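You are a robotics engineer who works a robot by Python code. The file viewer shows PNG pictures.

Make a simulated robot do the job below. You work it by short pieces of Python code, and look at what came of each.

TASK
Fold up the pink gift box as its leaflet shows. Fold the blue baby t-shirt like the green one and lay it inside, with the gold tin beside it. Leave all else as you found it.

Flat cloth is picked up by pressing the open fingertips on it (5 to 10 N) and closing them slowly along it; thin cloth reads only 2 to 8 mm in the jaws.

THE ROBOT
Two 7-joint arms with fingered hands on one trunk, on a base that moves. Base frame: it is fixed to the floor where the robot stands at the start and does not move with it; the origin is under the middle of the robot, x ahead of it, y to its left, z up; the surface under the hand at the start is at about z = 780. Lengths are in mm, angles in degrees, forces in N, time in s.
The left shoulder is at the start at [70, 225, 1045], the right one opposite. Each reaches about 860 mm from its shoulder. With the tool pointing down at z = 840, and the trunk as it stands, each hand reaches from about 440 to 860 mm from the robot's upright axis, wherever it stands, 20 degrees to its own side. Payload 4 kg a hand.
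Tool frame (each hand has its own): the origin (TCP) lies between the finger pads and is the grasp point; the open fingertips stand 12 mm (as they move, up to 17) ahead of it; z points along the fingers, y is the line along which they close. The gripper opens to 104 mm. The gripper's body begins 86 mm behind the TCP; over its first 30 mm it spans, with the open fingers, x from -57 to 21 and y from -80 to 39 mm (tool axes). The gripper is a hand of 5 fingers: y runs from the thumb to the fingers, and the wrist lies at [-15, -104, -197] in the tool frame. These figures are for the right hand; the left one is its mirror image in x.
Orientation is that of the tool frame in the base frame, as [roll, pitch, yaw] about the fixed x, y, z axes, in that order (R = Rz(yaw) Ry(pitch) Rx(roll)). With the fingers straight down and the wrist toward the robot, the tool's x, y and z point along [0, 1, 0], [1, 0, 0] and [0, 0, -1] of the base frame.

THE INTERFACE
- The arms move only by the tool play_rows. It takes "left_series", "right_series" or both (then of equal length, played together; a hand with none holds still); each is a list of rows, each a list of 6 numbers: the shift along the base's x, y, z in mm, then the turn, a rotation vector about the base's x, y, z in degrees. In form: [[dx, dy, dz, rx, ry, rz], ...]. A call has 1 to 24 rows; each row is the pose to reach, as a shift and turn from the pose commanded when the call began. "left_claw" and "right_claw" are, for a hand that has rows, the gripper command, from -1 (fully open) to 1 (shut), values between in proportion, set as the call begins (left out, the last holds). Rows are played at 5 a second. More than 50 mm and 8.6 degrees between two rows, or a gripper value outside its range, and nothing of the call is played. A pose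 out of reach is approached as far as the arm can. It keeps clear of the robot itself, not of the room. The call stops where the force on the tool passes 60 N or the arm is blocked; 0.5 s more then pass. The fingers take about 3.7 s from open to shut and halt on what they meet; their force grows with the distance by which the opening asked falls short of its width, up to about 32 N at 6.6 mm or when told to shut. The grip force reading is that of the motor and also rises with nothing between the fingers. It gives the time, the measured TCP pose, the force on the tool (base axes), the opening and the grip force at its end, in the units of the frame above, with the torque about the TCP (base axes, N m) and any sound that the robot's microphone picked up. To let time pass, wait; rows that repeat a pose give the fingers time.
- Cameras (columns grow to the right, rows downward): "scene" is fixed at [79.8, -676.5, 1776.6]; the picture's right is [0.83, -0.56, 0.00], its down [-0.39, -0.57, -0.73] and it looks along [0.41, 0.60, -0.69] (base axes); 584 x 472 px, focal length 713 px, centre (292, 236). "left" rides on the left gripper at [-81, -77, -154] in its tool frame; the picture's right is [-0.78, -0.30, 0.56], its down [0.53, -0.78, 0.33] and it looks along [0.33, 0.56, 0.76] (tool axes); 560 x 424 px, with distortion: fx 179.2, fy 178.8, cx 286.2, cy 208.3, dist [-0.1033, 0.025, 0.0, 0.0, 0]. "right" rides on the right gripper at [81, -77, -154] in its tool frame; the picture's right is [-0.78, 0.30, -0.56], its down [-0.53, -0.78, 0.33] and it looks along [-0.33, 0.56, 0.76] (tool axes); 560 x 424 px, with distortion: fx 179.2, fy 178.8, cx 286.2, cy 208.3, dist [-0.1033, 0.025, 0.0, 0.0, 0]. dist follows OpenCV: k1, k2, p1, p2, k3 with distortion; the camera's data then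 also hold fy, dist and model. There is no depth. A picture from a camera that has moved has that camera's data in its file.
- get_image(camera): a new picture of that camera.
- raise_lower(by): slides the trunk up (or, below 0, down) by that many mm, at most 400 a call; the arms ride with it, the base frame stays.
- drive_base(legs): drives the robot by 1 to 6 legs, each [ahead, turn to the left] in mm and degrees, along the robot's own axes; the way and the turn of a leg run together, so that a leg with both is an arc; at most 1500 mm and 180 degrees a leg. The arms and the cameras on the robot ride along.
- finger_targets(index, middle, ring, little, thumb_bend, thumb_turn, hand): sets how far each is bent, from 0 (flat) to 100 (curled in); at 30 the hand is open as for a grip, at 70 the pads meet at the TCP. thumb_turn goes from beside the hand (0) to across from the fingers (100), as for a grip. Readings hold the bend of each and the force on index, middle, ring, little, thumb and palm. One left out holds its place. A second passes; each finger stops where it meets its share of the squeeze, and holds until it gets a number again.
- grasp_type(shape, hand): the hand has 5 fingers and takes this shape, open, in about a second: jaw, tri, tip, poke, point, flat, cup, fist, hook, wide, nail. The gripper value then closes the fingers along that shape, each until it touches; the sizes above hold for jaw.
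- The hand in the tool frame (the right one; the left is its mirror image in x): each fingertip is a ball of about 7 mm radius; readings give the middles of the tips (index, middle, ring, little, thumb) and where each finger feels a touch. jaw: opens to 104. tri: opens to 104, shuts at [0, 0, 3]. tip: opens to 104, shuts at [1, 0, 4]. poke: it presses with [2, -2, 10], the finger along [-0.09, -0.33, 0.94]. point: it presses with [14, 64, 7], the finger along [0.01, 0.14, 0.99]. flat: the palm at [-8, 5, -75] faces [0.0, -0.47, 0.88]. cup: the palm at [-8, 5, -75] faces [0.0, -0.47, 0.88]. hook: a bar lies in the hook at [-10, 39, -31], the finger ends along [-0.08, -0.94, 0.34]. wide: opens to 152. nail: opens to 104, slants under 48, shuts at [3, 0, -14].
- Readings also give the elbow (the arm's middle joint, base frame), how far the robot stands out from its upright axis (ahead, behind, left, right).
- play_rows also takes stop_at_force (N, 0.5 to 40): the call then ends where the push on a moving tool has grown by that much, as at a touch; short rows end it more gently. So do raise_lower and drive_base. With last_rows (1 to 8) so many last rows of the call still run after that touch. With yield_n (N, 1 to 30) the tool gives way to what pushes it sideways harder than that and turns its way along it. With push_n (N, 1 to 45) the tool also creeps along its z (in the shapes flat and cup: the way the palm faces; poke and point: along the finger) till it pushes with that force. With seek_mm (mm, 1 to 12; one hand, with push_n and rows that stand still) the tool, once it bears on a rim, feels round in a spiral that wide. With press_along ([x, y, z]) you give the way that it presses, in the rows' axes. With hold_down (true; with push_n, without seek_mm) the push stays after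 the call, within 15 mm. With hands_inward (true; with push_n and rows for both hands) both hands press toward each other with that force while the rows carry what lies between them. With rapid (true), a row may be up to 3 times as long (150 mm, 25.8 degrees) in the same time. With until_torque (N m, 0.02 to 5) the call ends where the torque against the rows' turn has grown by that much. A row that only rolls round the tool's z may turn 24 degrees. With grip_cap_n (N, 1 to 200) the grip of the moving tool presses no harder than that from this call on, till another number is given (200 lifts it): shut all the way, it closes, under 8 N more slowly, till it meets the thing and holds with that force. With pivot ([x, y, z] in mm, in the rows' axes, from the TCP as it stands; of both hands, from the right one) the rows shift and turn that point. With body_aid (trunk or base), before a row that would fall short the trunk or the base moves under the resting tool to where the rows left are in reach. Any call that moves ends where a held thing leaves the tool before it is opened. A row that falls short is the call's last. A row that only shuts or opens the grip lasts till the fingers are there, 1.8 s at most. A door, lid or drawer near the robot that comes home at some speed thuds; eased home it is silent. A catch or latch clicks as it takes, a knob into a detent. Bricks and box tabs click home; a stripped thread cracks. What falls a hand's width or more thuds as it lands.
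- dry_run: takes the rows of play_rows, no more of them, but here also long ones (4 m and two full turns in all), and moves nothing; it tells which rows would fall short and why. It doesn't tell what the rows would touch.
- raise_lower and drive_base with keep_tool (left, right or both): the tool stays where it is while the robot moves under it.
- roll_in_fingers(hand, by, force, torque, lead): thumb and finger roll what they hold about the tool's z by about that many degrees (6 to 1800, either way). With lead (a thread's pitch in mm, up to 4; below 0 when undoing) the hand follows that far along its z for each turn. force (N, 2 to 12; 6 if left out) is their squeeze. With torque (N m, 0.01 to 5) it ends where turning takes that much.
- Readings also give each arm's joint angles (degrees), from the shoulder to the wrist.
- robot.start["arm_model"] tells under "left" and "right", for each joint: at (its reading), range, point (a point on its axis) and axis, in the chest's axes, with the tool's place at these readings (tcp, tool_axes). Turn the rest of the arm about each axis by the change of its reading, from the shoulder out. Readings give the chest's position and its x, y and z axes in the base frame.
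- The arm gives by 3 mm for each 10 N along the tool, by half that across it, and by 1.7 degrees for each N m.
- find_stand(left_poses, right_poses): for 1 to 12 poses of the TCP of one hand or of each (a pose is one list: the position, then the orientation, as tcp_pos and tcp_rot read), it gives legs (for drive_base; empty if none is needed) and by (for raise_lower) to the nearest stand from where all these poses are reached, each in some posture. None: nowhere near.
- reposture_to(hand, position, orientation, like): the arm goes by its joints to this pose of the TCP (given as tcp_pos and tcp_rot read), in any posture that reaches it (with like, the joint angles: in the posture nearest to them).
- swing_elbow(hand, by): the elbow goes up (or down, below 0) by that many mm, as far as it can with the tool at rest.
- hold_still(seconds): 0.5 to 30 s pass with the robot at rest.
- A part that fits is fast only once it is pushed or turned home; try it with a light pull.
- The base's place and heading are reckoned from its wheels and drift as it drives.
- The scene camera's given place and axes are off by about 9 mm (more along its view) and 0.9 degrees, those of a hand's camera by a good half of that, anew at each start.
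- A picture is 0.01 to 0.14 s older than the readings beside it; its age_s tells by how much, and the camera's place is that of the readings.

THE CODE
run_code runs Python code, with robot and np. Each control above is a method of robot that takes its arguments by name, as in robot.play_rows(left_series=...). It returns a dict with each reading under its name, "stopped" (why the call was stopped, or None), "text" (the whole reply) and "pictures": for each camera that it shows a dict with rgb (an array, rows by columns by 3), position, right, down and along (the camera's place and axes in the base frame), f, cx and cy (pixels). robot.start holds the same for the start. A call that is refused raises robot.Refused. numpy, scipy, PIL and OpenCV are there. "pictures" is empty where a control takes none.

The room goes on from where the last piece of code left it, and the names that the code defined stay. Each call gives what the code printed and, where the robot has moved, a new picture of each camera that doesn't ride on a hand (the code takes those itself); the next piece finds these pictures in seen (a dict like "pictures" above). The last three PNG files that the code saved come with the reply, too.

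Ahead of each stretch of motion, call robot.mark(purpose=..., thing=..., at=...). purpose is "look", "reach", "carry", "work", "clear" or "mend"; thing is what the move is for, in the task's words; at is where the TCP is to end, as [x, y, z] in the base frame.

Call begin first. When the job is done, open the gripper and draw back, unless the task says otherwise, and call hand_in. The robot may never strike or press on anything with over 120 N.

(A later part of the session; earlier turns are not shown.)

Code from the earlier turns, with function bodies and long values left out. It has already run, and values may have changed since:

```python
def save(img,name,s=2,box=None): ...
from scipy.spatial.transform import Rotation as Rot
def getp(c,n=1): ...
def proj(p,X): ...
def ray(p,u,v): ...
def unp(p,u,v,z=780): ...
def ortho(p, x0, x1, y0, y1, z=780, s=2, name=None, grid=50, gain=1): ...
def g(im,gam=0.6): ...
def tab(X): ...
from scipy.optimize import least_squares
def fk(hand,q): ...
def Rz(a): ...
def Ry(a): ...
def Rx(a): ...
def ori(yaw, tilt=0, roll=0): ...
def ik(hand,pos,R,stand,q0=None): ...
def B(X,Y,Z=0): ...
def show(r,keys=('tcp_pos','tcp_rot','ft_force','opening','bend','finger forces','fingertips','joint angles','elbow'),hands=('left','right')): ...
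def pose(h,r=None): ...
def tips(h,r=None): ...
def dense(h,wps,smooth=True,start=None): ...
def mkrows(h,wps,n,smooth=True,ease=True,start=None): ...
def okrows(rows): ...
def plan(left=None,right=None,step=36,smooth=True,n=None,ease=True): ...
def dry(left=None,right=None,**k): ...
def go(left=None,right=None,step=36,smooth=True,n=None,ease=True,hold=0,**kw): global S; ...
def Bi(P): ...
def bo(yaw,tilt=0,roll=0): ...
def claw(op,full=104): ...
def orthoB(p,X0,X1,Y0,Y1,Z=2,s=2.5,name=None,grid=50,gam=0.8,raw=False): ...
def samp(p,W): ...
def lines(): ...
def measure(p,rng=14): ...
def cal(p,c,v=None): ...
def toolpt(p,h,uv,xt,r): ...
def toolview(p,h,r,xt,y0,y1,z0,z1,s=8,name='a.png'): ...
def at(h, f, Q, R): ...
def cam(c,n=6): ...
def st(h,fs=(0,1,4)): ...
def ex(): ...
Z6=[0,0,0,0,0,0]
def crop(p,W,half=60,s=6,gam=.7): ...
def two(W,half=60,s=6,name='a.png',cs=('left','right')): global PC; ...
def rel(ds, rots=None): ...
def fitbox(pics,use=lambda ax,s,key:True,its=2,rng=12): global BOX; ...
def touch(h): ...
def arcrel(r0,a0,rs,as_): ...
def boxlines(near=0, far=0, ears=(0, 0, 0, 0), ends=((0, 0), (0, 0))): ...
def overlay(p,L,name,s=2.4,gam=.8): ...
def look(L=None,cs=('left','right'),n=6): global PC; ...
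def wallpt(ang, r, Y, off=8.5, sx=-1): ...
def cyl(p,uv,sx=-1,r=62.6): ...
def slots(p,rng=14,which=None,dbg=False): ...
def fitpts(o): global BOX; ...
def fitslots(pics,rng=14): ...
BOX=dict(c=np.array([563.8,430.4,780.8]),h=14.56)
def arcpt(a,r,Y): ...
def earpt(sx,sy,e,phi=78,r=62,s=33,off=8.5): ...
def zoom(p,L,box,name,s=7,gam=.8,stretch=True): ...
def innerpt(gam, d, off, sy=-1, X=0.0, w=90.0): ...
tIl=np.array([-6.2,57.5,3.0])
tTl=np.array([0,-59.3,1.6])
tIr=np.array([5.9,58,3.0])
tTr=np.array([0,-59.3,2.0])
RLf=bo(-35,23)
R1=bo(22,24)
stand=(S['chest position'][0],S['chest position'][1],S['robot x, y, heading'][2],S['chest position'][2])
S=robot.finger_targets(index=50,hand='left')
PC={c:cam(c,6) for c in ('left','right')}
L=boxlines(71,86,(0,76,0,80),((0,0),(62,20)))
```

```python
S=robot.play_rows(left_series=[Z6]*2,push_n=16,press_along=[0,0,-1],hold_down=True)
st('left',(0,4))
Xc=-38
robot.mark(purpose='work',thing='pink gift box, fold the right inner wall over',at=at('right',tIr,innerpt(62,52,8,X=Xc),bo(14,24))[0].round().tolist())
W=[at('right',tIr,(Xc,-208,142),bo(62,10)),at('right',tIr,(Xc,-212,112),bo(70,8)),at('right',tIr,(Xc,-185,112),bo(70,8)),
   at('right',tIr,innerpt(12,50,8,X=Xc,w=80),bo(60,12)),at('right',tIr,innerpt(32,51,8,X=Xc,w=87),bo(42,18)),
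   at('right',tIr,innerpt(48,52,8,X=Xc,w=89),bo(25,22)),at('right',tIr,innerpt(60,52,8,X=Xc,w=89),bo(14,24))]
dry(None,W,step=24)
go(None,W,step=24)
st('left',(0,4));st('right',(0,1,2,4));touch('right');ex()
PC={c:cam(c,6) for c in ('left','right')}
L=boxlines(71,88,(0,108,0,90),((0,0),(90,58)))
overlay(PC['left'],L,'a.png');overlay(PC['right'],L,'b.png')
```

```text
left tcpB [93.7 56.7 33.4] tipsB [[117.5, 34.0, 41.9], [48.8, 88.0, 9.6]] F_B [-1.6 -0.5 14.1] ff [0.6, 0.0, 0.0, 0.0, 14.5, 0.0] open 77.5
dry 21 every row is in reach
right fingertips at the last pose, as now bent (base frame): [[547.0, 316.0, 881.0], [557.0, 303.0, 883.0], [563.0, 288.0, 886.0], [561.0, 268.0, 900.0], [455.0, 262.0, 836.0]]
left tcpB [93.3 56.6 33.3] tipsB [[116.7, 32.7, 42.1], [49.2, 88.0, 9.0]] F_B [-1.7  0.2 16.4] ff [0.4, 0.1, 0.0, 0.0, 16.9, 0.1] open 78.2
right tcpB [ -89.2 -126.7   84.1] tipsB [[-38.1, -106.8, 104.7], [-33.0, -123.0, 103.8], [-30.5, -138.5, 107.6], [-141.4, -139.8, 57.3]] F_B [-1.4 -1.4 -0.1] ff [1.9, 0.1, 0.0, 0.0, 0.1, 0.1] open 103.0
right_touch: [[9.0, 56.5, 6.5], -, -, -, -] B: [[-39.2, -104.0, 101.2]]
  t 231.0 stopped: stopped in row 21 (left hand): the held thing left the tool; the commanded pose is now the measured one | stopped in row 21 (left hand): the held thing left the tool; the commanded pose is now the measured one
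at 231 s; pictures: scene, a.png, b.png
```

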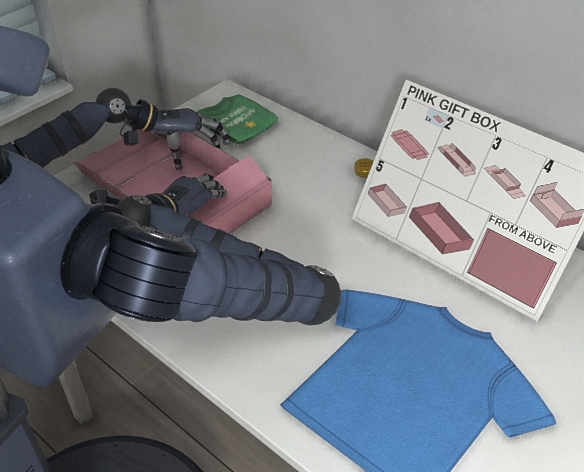

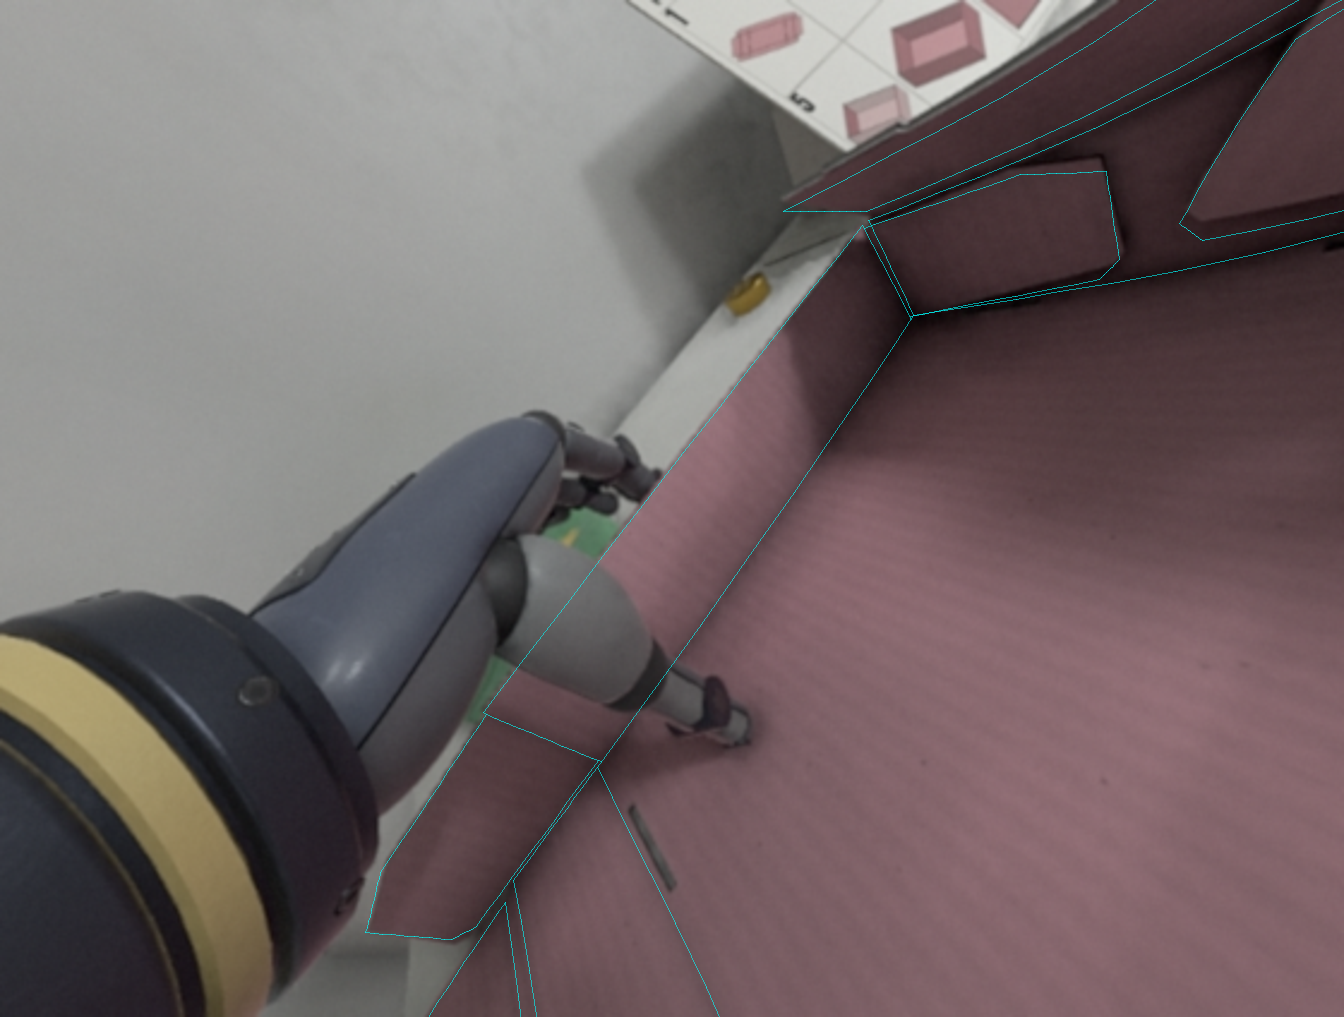

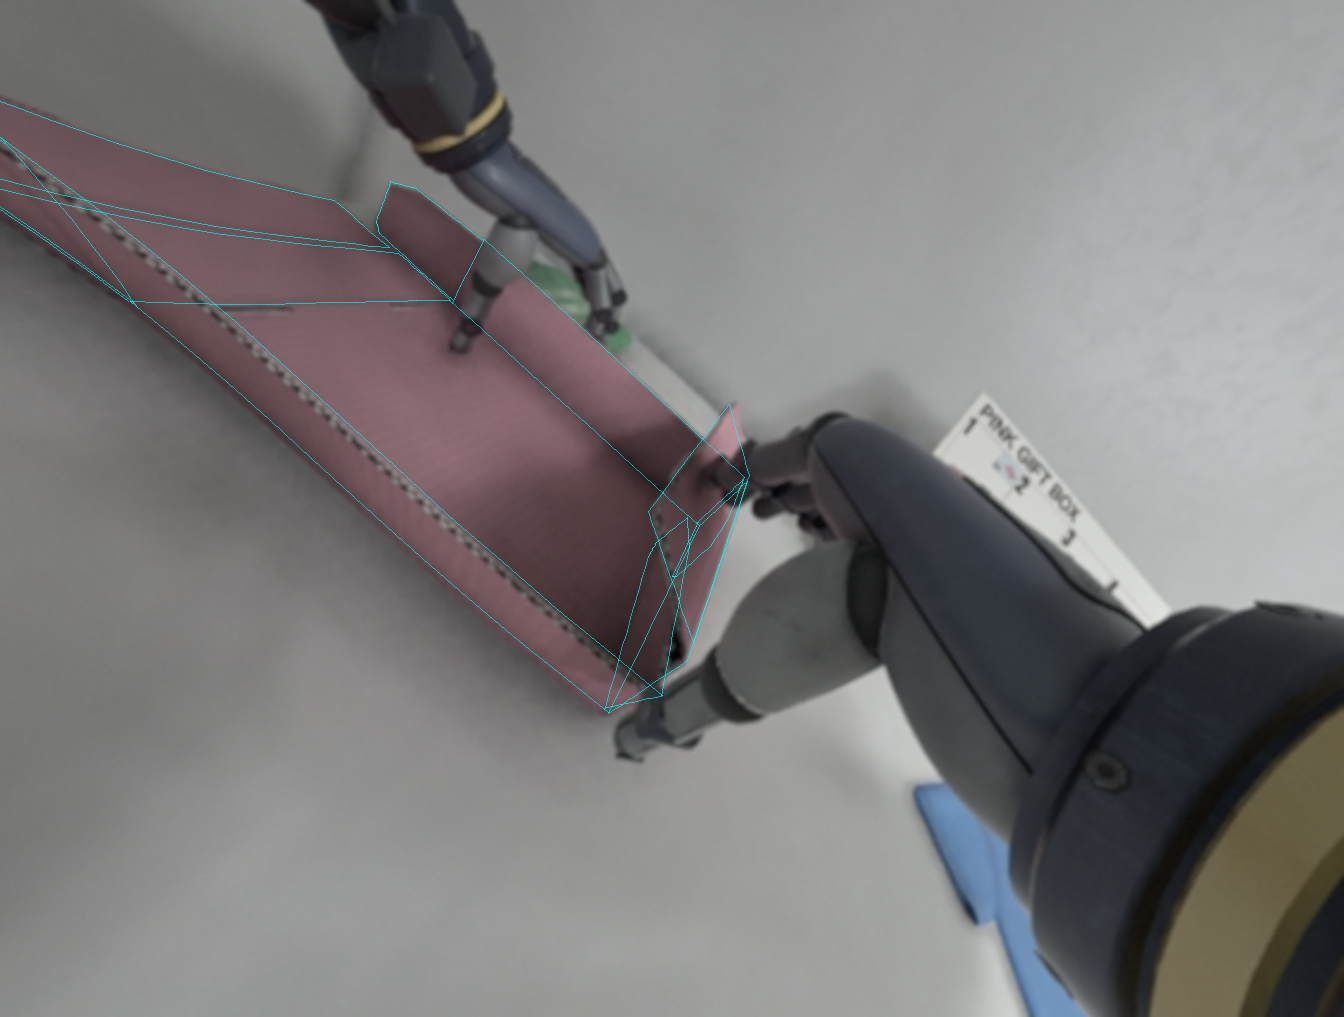

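```python
go(None,[at('right',tIr,innerpt(63,52,8,X=Xc,w=89),bo(12,32))],step=14)
st('right',(0,1,2,4));touch('right');ex()
S=robot.finger_targets(thumb_bend=49,hand='right')
st('left',(0,4));st('right',(0,1,2,4));touch('right');ex()
PC={c:cam(c,6) for c in ('left','right')}
L=boxlines(86,85,(0,91,0,91),((0,0),(90,60)))
overlay(PC['left'],L,'a.png');overlay(PC['right'],L,'b.png')
```

```text
right tcpB [ -87.  -120.3   72.8] tipsB [[-36.0, -103.4, 103.0], [-34.0, -120.3, 100.3], [-32.9, -136.0, 103.9], [-135.5, -129.9, 38.6]] F_B [-2.2 -3.3 -1.1] ff [2.2, 0.0, 0.1, 0.0, 0.0, 0.1] open 104.0
right_touch: [[9.2, 59.2, 6.3], -, -, -, -] B: [[-36.6, -100.2, 99.0]]
  t 232.3 stopped: None | 
left tcpB [93.3 56.8 33.4] tipsB [[115.9, 33.5, 41.6], [49.3, 88.7, 9.9]] F_B [-1.2 -0.2 16.3] ff [1.0, 0.0, 0.0, 0.0, 16.4, 0.1] open 77.8
right tcpB [ -87.7 -120.3   73.1] tipsB [[-35.9, -103.6, 104.1], [-34.6, -120.2, 100.4], [-33.5, -135.9, 104.0], [-109.9, -119.1, 58.2]] F_B [-3.8 -2.6  0.1] ff [1.5, 0.1, 0.1, 0.0, 2.0, 0.1] open 72.8
right_touch: [[9.7, 59.9, 7.0], -, -, -, [4.8, -21.0, 6.2]] B: [[-36.4, -99.4, 98.9], [-102.9, -118.6, 56.7]]
  t 233.6 stopped: None |
at 234 s; pictures: scene, a.png, b.png
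```

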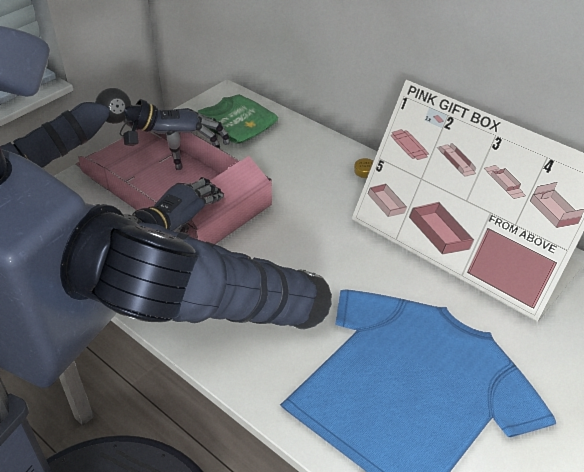

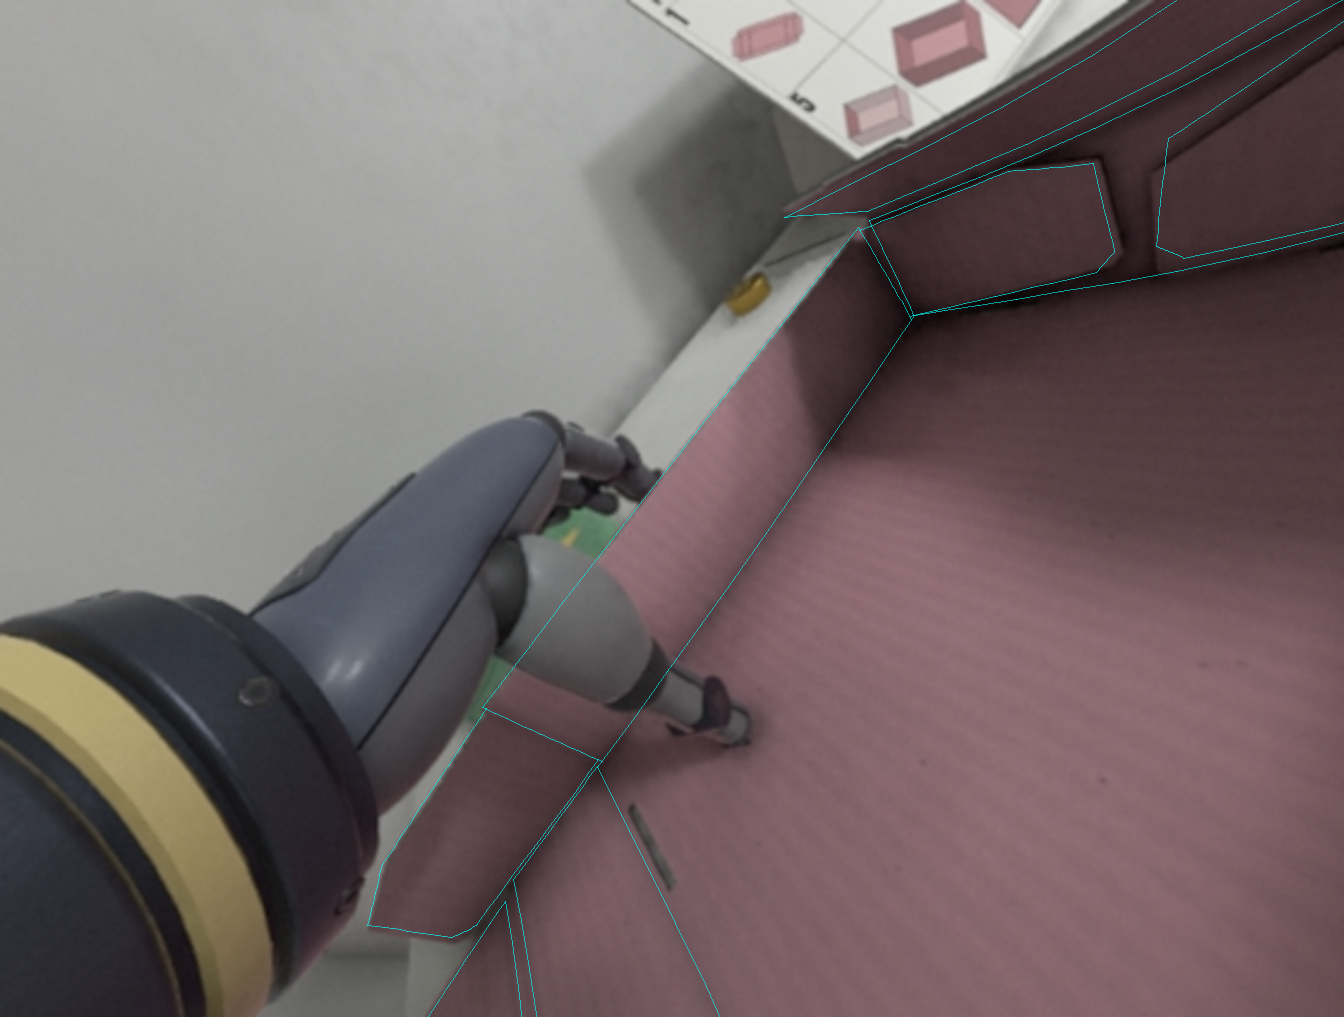

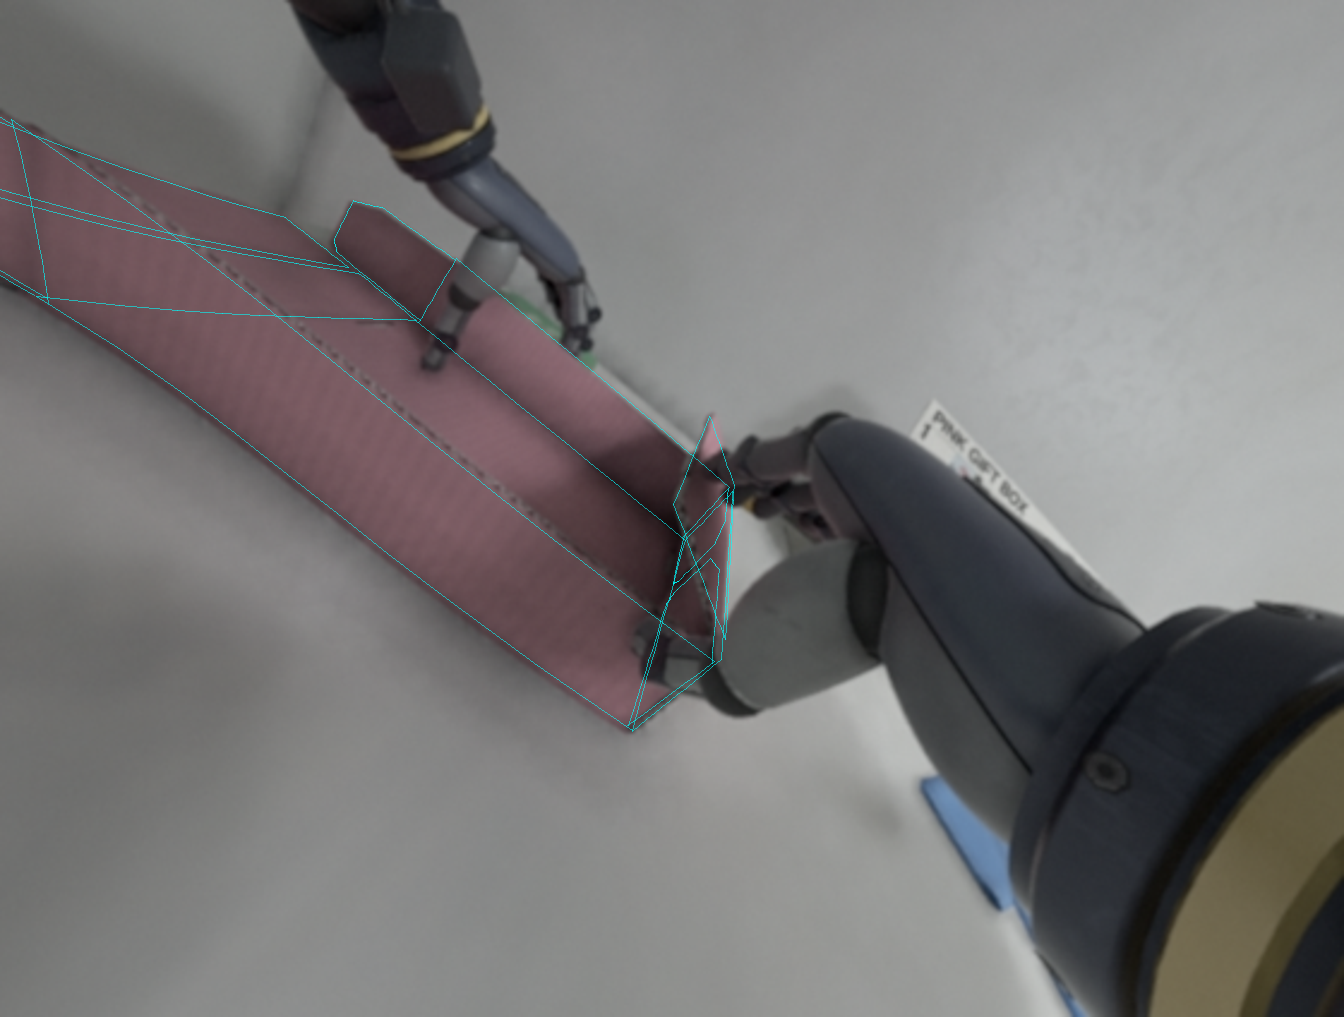

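```python
ft=np.array(S['right_fingertips']); tI2=ft[0]+np.array([0,-1,1.5]); tT2=ft[4]
def twopt(qI,qT,roll,y0=14,t0=20):
    v=np.array(qI)-np.array(qT); v/=np.linalg.norm(v); w=(tI2-tT2)/np.linalg.norm(tI2-tT2)
    s_=least_squares(lambda x: ori(x[0],x[1],roll)@w-v,[y0,t0]); return s_.x
W=[]
for gm,zT,roll in ((72,56.5,-3),(86,54,-6),(100,51,-10)):
    qI=innerpt(gm,51,8,X=-32,w=89); qT=np.array([-109.5,-118,zT])
    D=np.linalg.norm(tI2-tT2); qI[0]=qT[0]+np.sqrt(D*D-(qI[1]-qT[1])**2-(qI[2]-qT[2])**2)
    yw,tl=twopt(qI,qT,roll); R=bo(yw,tl,roll); W.append(at('right',tT2,qT,R))
    print(gm,qI.round(),round(yw),round(tl),[Bi(W[-1][0]+R@f).round().tolist() for f in ft[1:4]])
dry(None,W,step=14)
go(None,W,step=14)
st('left',(0,4));st('right',(0,1,2,4));touch('right');ex()
PC={c:cam(c,6) for c in ('left','right')}
L=boxlines(88,85,(0,91,0,91),((0,0),(90,96)))
overlay(PC['left'],L,'a.png');overlay(PC['right'],L,'b.png')
```

```text
72 [-32. -99.  93.] 12 26 [[-31.0, -116.0, 92.0], [-29.0, -131.0, 96.0], [-37.0, -149.0, 112.0]]
86 [-29. -94.  80.] 15 19 [[-28.0, -111.0, 81.0], [-25.0, -126.0, 86.0], [-30.0, -142.0, 104.0]]
100 [-27. -93.  67.] 16 12 [[-26.0, -109.0, 69.0], [-22.0, -123.0, 76.0], [-26.0, -138.0, 95.0]]
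dry 9 every row is in reach
right fingertips at the last pose, as now bent (base frame): [[557.0, 334.0, 848.0], [563.0, 318.0, 848.0], [570.0, 304.0, 855.0], [569.0, 289.0, 874.0], [483.0, 290.0, 830.0]]
left tcpB [93.6 56.8 33.4] tipsB [[114.4, 32.8, 41.7], [48.5, 88.3, 9.2]] F_B [-0.3 -0.1 16.1] ff [1.8, 0.0, 0.0, 0.1, 16.0, 0.0] open 77.2
right tcpB [ -86.1 -118.8   71.3] tipsB [[-35.6, -99.8, 98.9], [-32.0, -117.6, 96.4], [-30.6, -133.2, 100.5], [-116.5, -122.1, 50.0]] F_B [-3.9 -3.3  1.2] ff [2.4, 0.0, 0.1, 0.1, 0.0, 0.0] open 82.0
right_touch: [[9.1, 57.6, 5.7], -, -, -, -] B: [[-36.4, -98.0, 94.4]]
  t 234.5 stopped: stopped in row 2 (right hand): the held thing left the tool; the commanded pose is now the measured one | stopped in row 2 (right hand): the held thing left the tool; the commanded pose is now the measured one
at 235 s; pictures: scene, a.png, b.png
```

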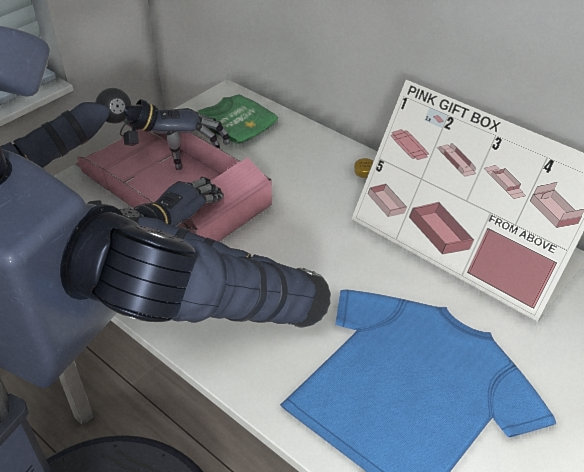

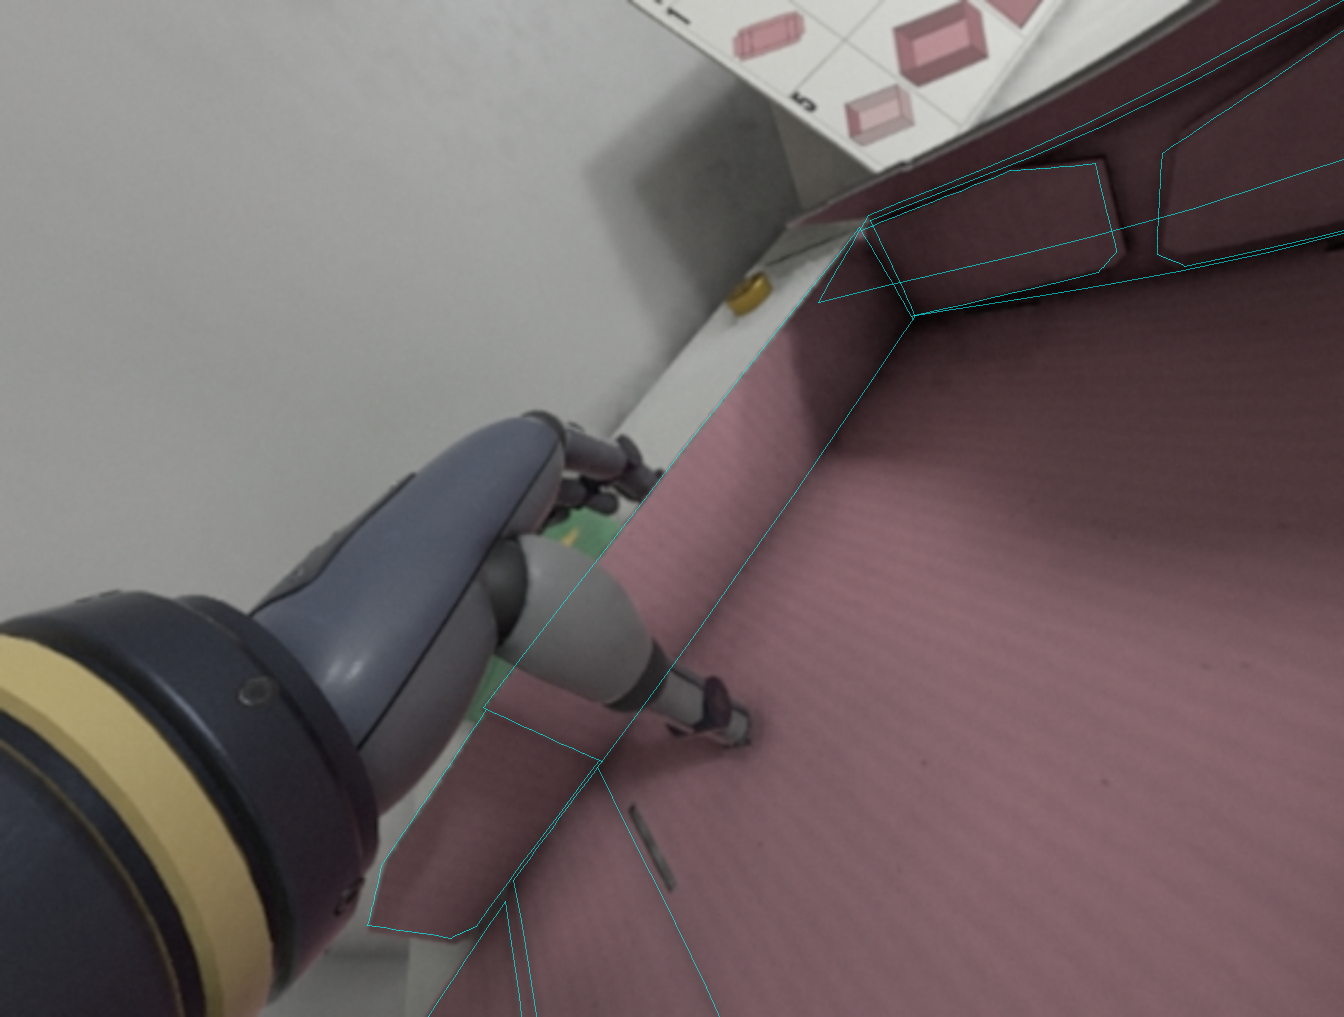

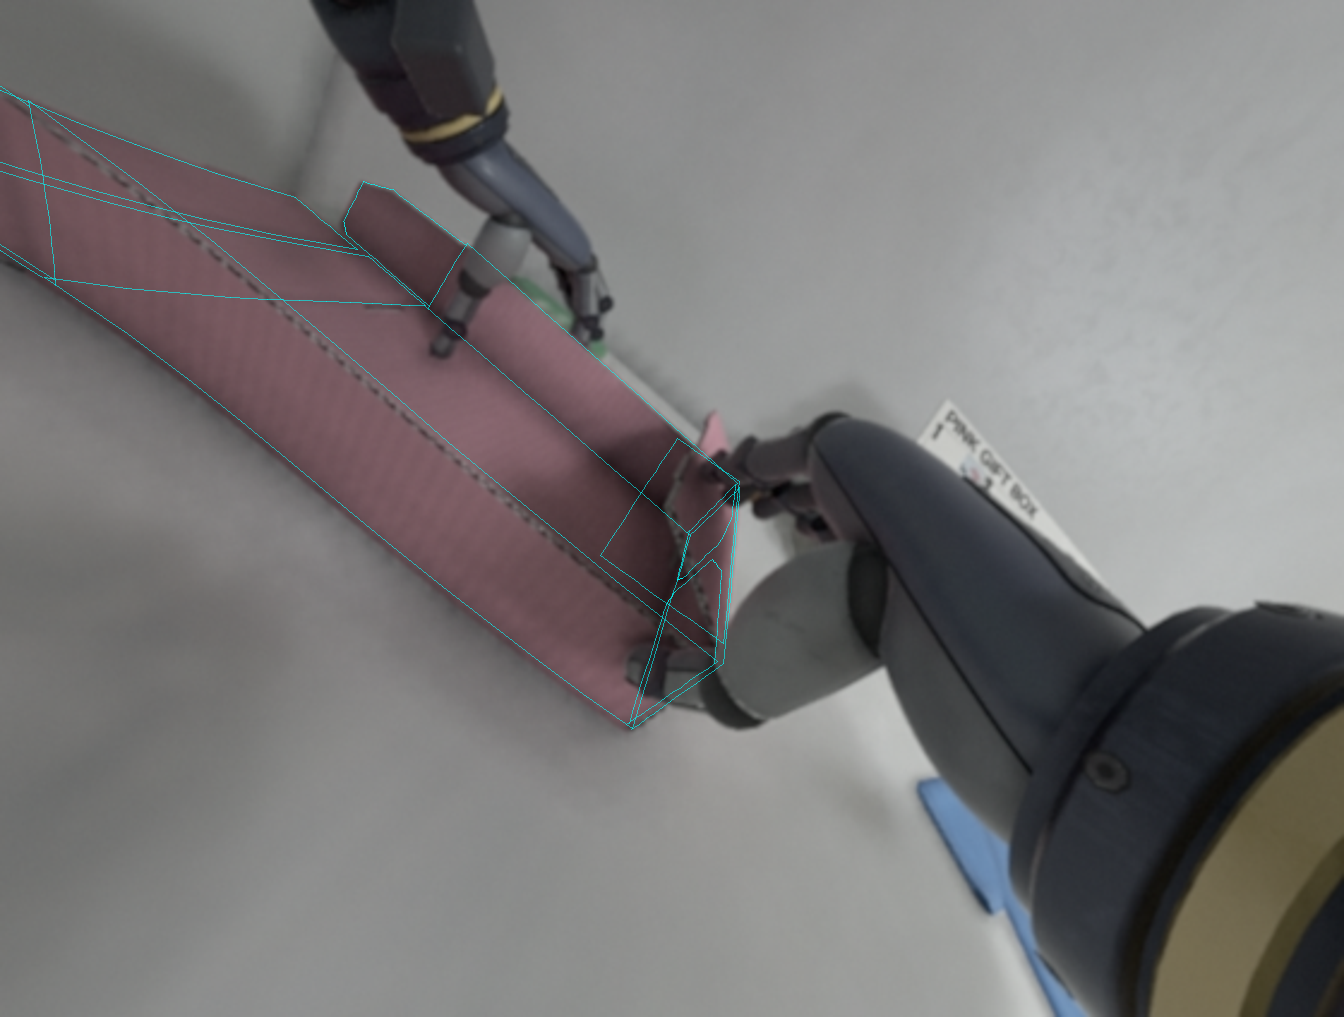

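```python
W=[at('right',tIr,innerpt(gm,51,8,X=X,w=89.5),bo(yw,tl,rl)) for gm,X,yw,tl,rl in ((74,-35,16,26,-2),(84,-34,34,17,-3),(91,-33,58,8,-2),(97,-32,78,2,0),(106,-31,90,0,0))]
dry(None,W,step=30)
go(None,W,step=30,right_claw=-1)
st('left',(0,4));st('right',(0,1,2,4));touch('right');ex()
PC={c:cam(c,6) for c in ('left','right')}
L=boxlines(84,85,(0,91,0,91),((0,0),(90,103)))
overlay(PC['left'],L,'a.png');overlay(PC['right'],L,'b.png')
```

```text
dry 16 every row is in reach
right fingertips at the last pose, as now bent (base frame): [[551.0, 334.0, 842.0], [569.0, 337.0, 841.0], [584.0, 341.0, 845.0], [600.0, 338.0, 862.0], [575.0, 241.0, 842.0]]
left tcpB [93.2 56.8 33.3] tipsB [[116.9, 32.3, 42.3], [49.2, 88.1, 9.1]] F_B [-2.  -0.2 16.7] ff [0.0, 0.0, 0.0, 0.0, 17.2, 0.1] open 78.5
right tcpB [ -24.8 -149.6   65.7] tipsB [[-31.2, -90.6, 62.8], [-14.8, -89.8, 63.2], [1.6, -89.4, 66.1], [-25.0, -209.9, 63.5]] F_B [-0.7  0.1  1.2] ff [0.0, 2.5, 0.0, 0.0, 0.0, 0.1] open 96.5
right_touch: [-, [-8.4, 63.2, 11.1], -, -, -] B: [[-16.4, -86.3, 55.1]]
  t 238.3 stopped: stopped in row 16 (left hand): the held thing left the tool; the commanded pose is now the measured one | stopped in row 16 (left hand): the held thing left the tool; the commanded pose is now the measured one
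at 240 s; pictures: scene, a.png, b.png
```

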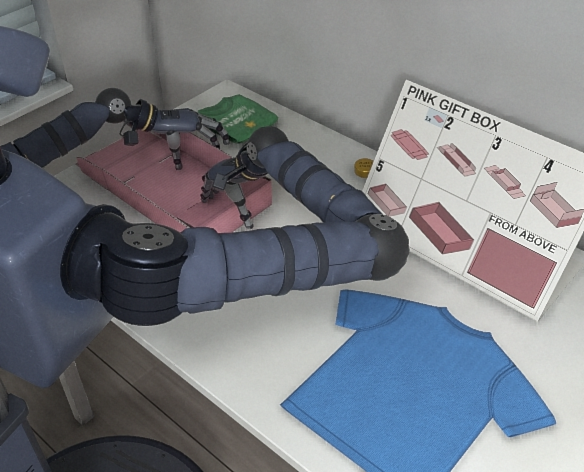

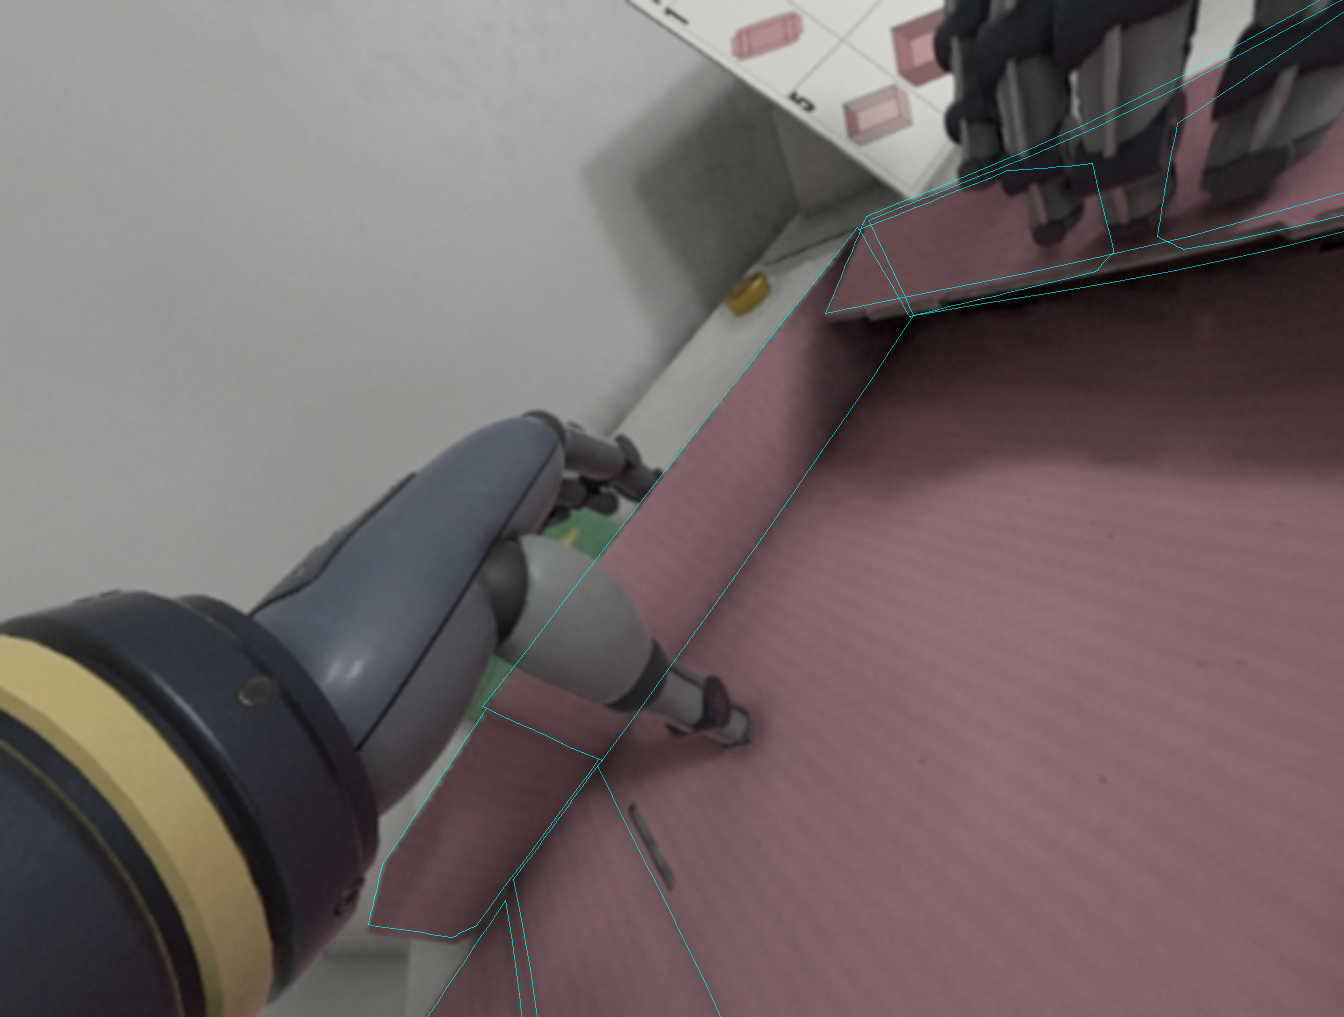

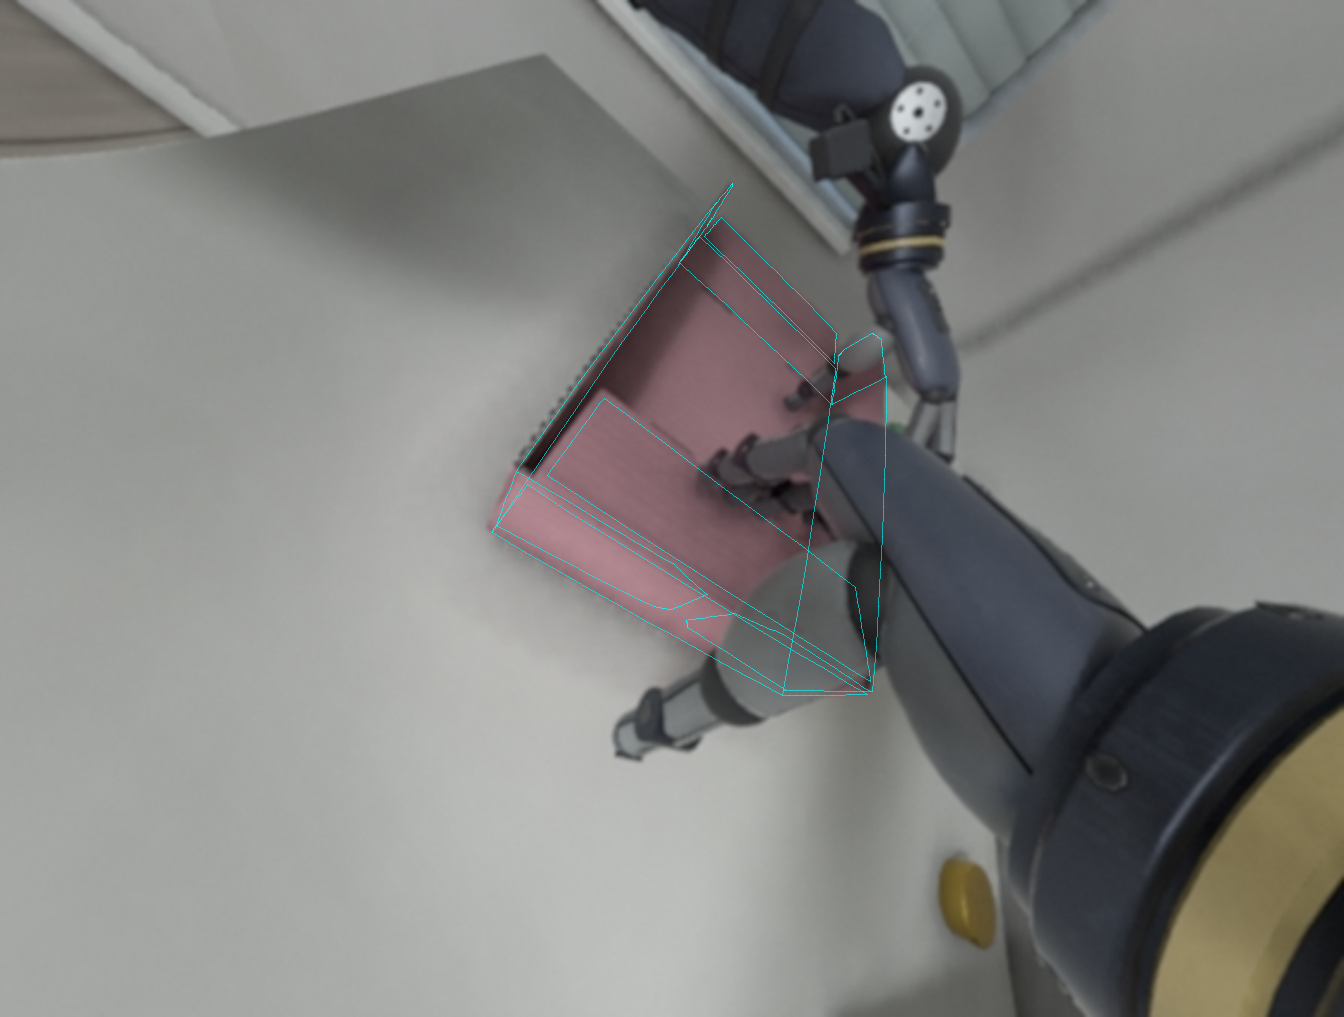

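```python
S=robot.finger_targets(index=30,hand='left')
def foldrows(h,sy,g0,g1,d0,d1,o0,o1,n,X,yaw,rate=28.):
    p0,R0_=pose(h); R=bo(yaw); rows=[]
    for k in range(1,n+1):
        f=k/n; op=max(o1,o0-rate*0.2*k); t=np.array([0,op/2+7,3.7])
        q=innerpt(g0+(g1-g0)*f,d0+(d1-d0)*f,7.5,sy=sy,X=X)
        rows.append(np.r_[B(*q)-R@t-p0,f*np.degrees(Rot.from_matrix(R@R0_.T).as_rotvec())])
    return np.round(rows,2).tolist()
S=robot.play_rows(right_series=foldrows('right',-1,106,135,50,48,102,48,11,-24,90),right_claw=claw(48),grip_cap_n=14)
st('left',(0,4));st('right',(0,1,2,4));touch('right');ex()
PC={c:cam(c,6) for c in ('left','right')}
L=boxlines(86,86,(0,91,0,91),((0,0),(90,133)))
overlay(PC['left'],L,'a.png');overlay(PC['right'],L,'b.png')
```

```text
left tcpB [93.3 56.8 33.3] tipsB [[135.3, 20.7, 52.3], [49.3, 88.1, 9.1]] F_B [-2.4 -0.1 16.6] ff [0.0, 0.0, 0.1, 0.0, 17.0, 0.0] open 102.8
right tcpB [ -23.9 -133.3   42.2] tipsB [[-28.9, -101.1, 37.4], [-13.0, -101.1, 39.1], [4.5, -102.1, 43.0], [-23.7, -165.2, 38.9]] F_B [2.6 0.9 4.3] ff [0.8, 3.1, 0.0, 0.0, 0.0, 0.0] open 48.2
right_touch: [[4.3, 27.7, 9.0], [-11.0, 30.4, 10.3], -, -, -] B: [[-28.2, -105.5, 33.3], [-12.9, -102.8, 32.1]]
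  t 245.9 stopped: None |
at 246 s; pictures: scene, a.png, b.png
```

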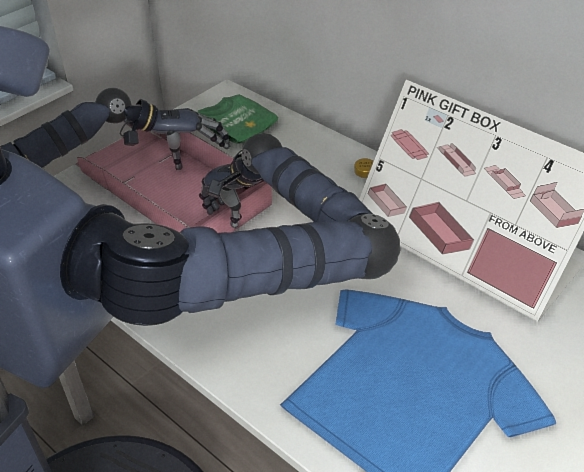

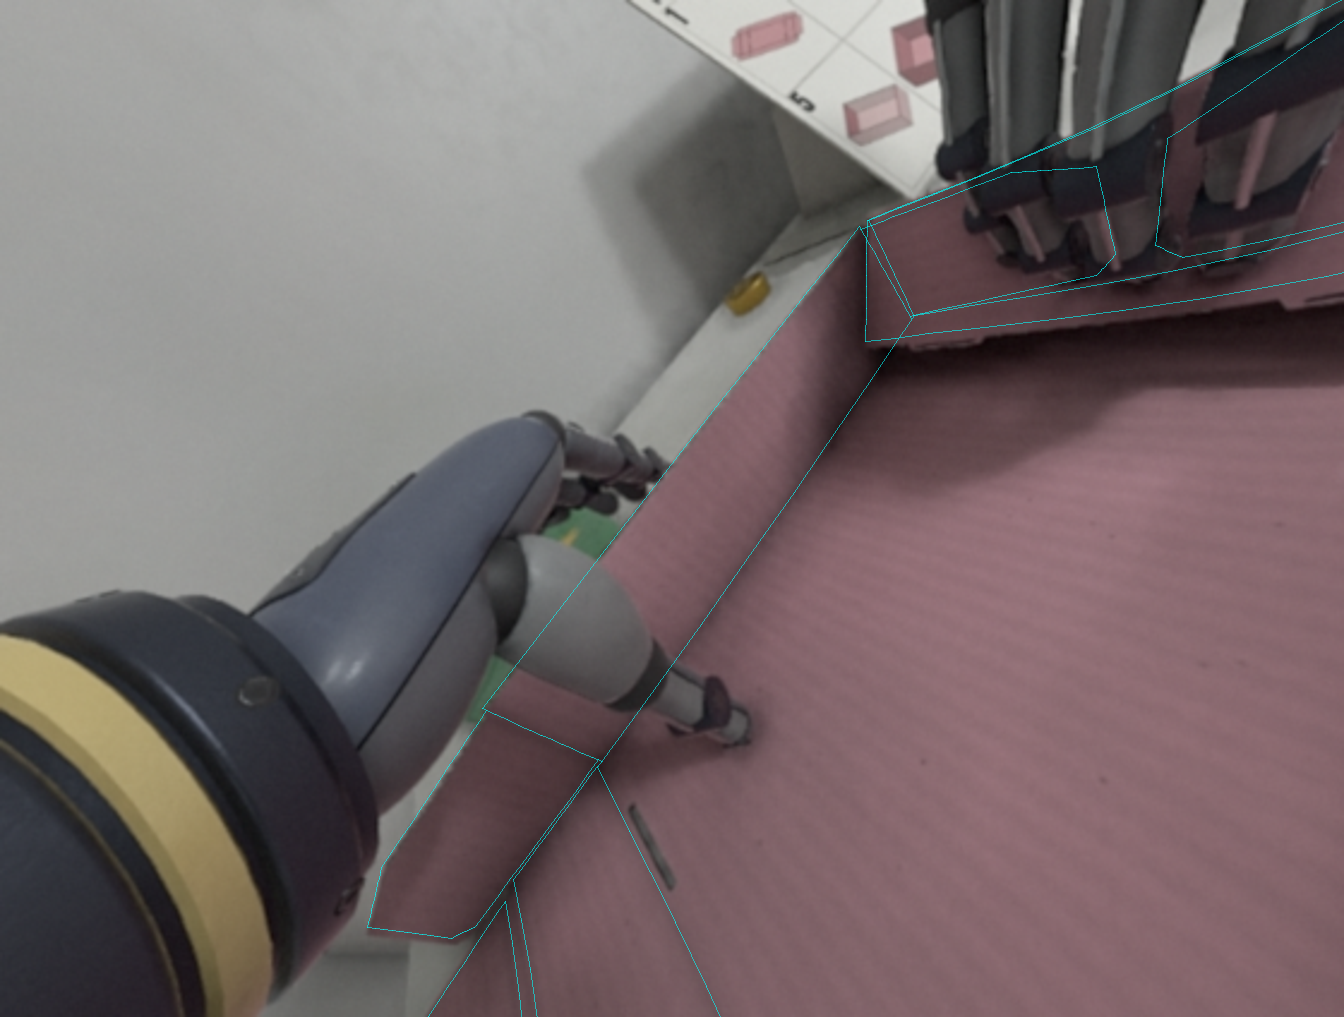

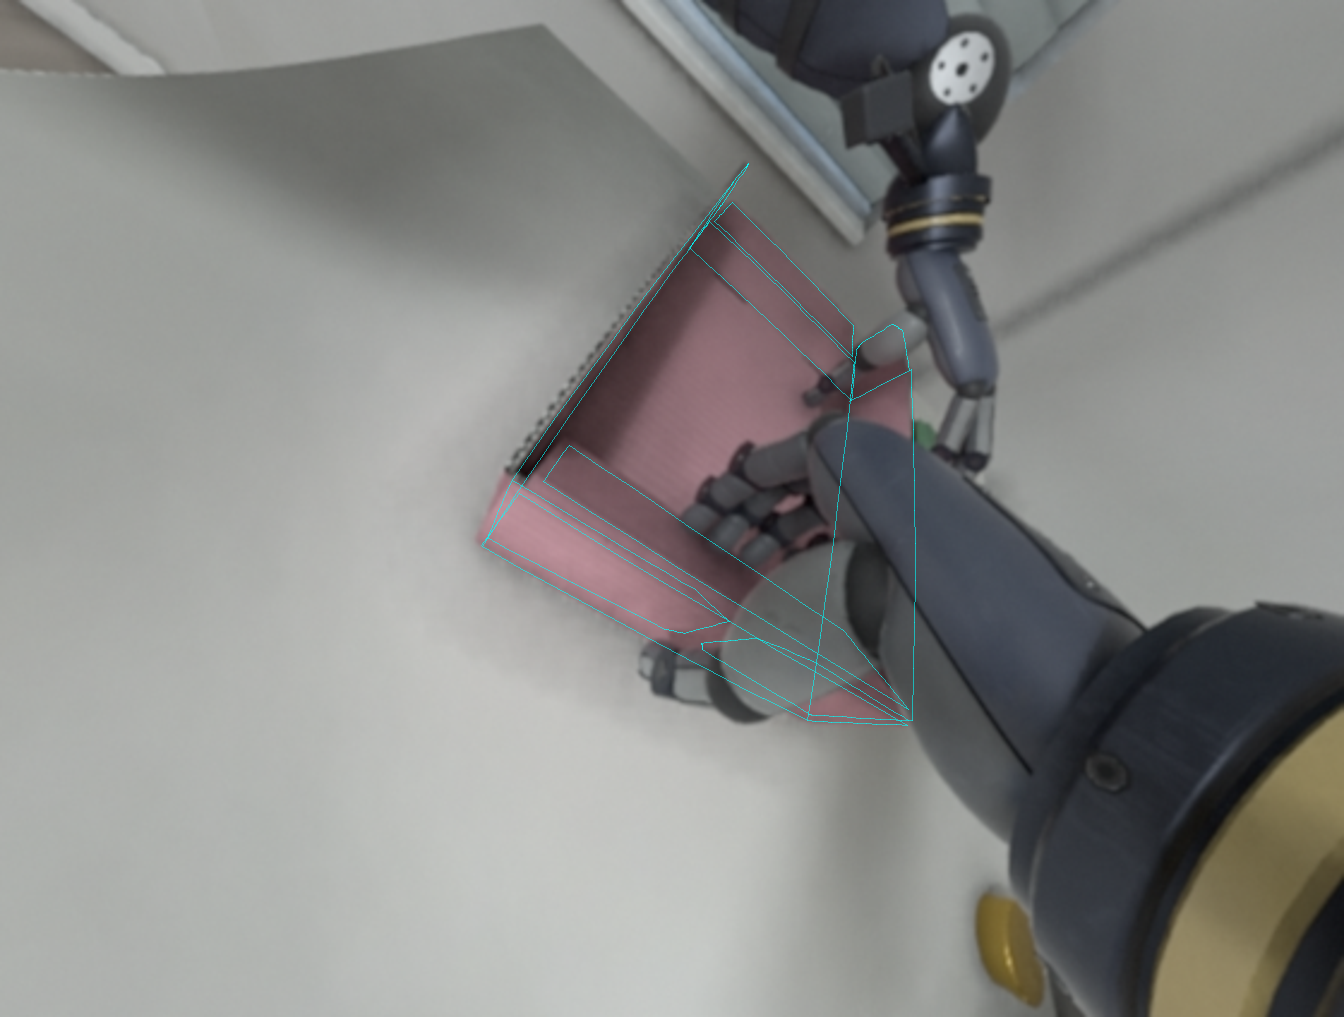

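```python
S=robot.play_rows(right_series=foldrows('right',-1,135,160,48,44,48,23,6,-23,90,rate=24),right_claw=claw(23))
st('left',(0,4));st('right',(0,1,2,4));touch('right');ex()
PC={c:cam(c,6) for c in ('left','right')}
L=boxlines(86,86,(0,91,0,91),((0,0),(90,158)))
overlay(PC['left'],L,'a.png');overlay(PC['right'],L,'b.png')
```

```text
left tcpB [94.6 57.2 33.1] tipsB [[136.7, 21.0, 51.8], [51.5, 89.7, 9.5]] F_B [-2.   0.2  1.9] ff [0.1, 0.0, 0.1, 0.0, 2.1, 0.1] open 102.8
right tcpB [ -21.1 -137.1   29.5] tipsB [[-27.0, -113.1, 25.2], [-10.0, -112.6, 26.0], [7.2, -113.3, 29.0], [-20.1, -157.9, 27.4]] F_B [-0.8 -2.3  0.4] ff [2.6, 0.5, 0.0, 0.0, 2.2, 0.0] open 34.5
right_touch: [[6.6, 18.9, 6.1], [-11.6, 20.5, 6.7], -, -, [0.1, -14.5, 2.0]] B: [[-27.7, -118.3, 23.3], [-9.6, -116.7, 22.6], [-21.2, -151.6, 27.6]]
  t 248.2 stopped: stopped in row 6 (right hand): the held thing left the tool; the commanded pose is now the measured one | stopped in row 6 (right hand): the held thing left the tool; the commanded pose is now the measured one
at 248 s; pictures: scene, a.png, b.png
```

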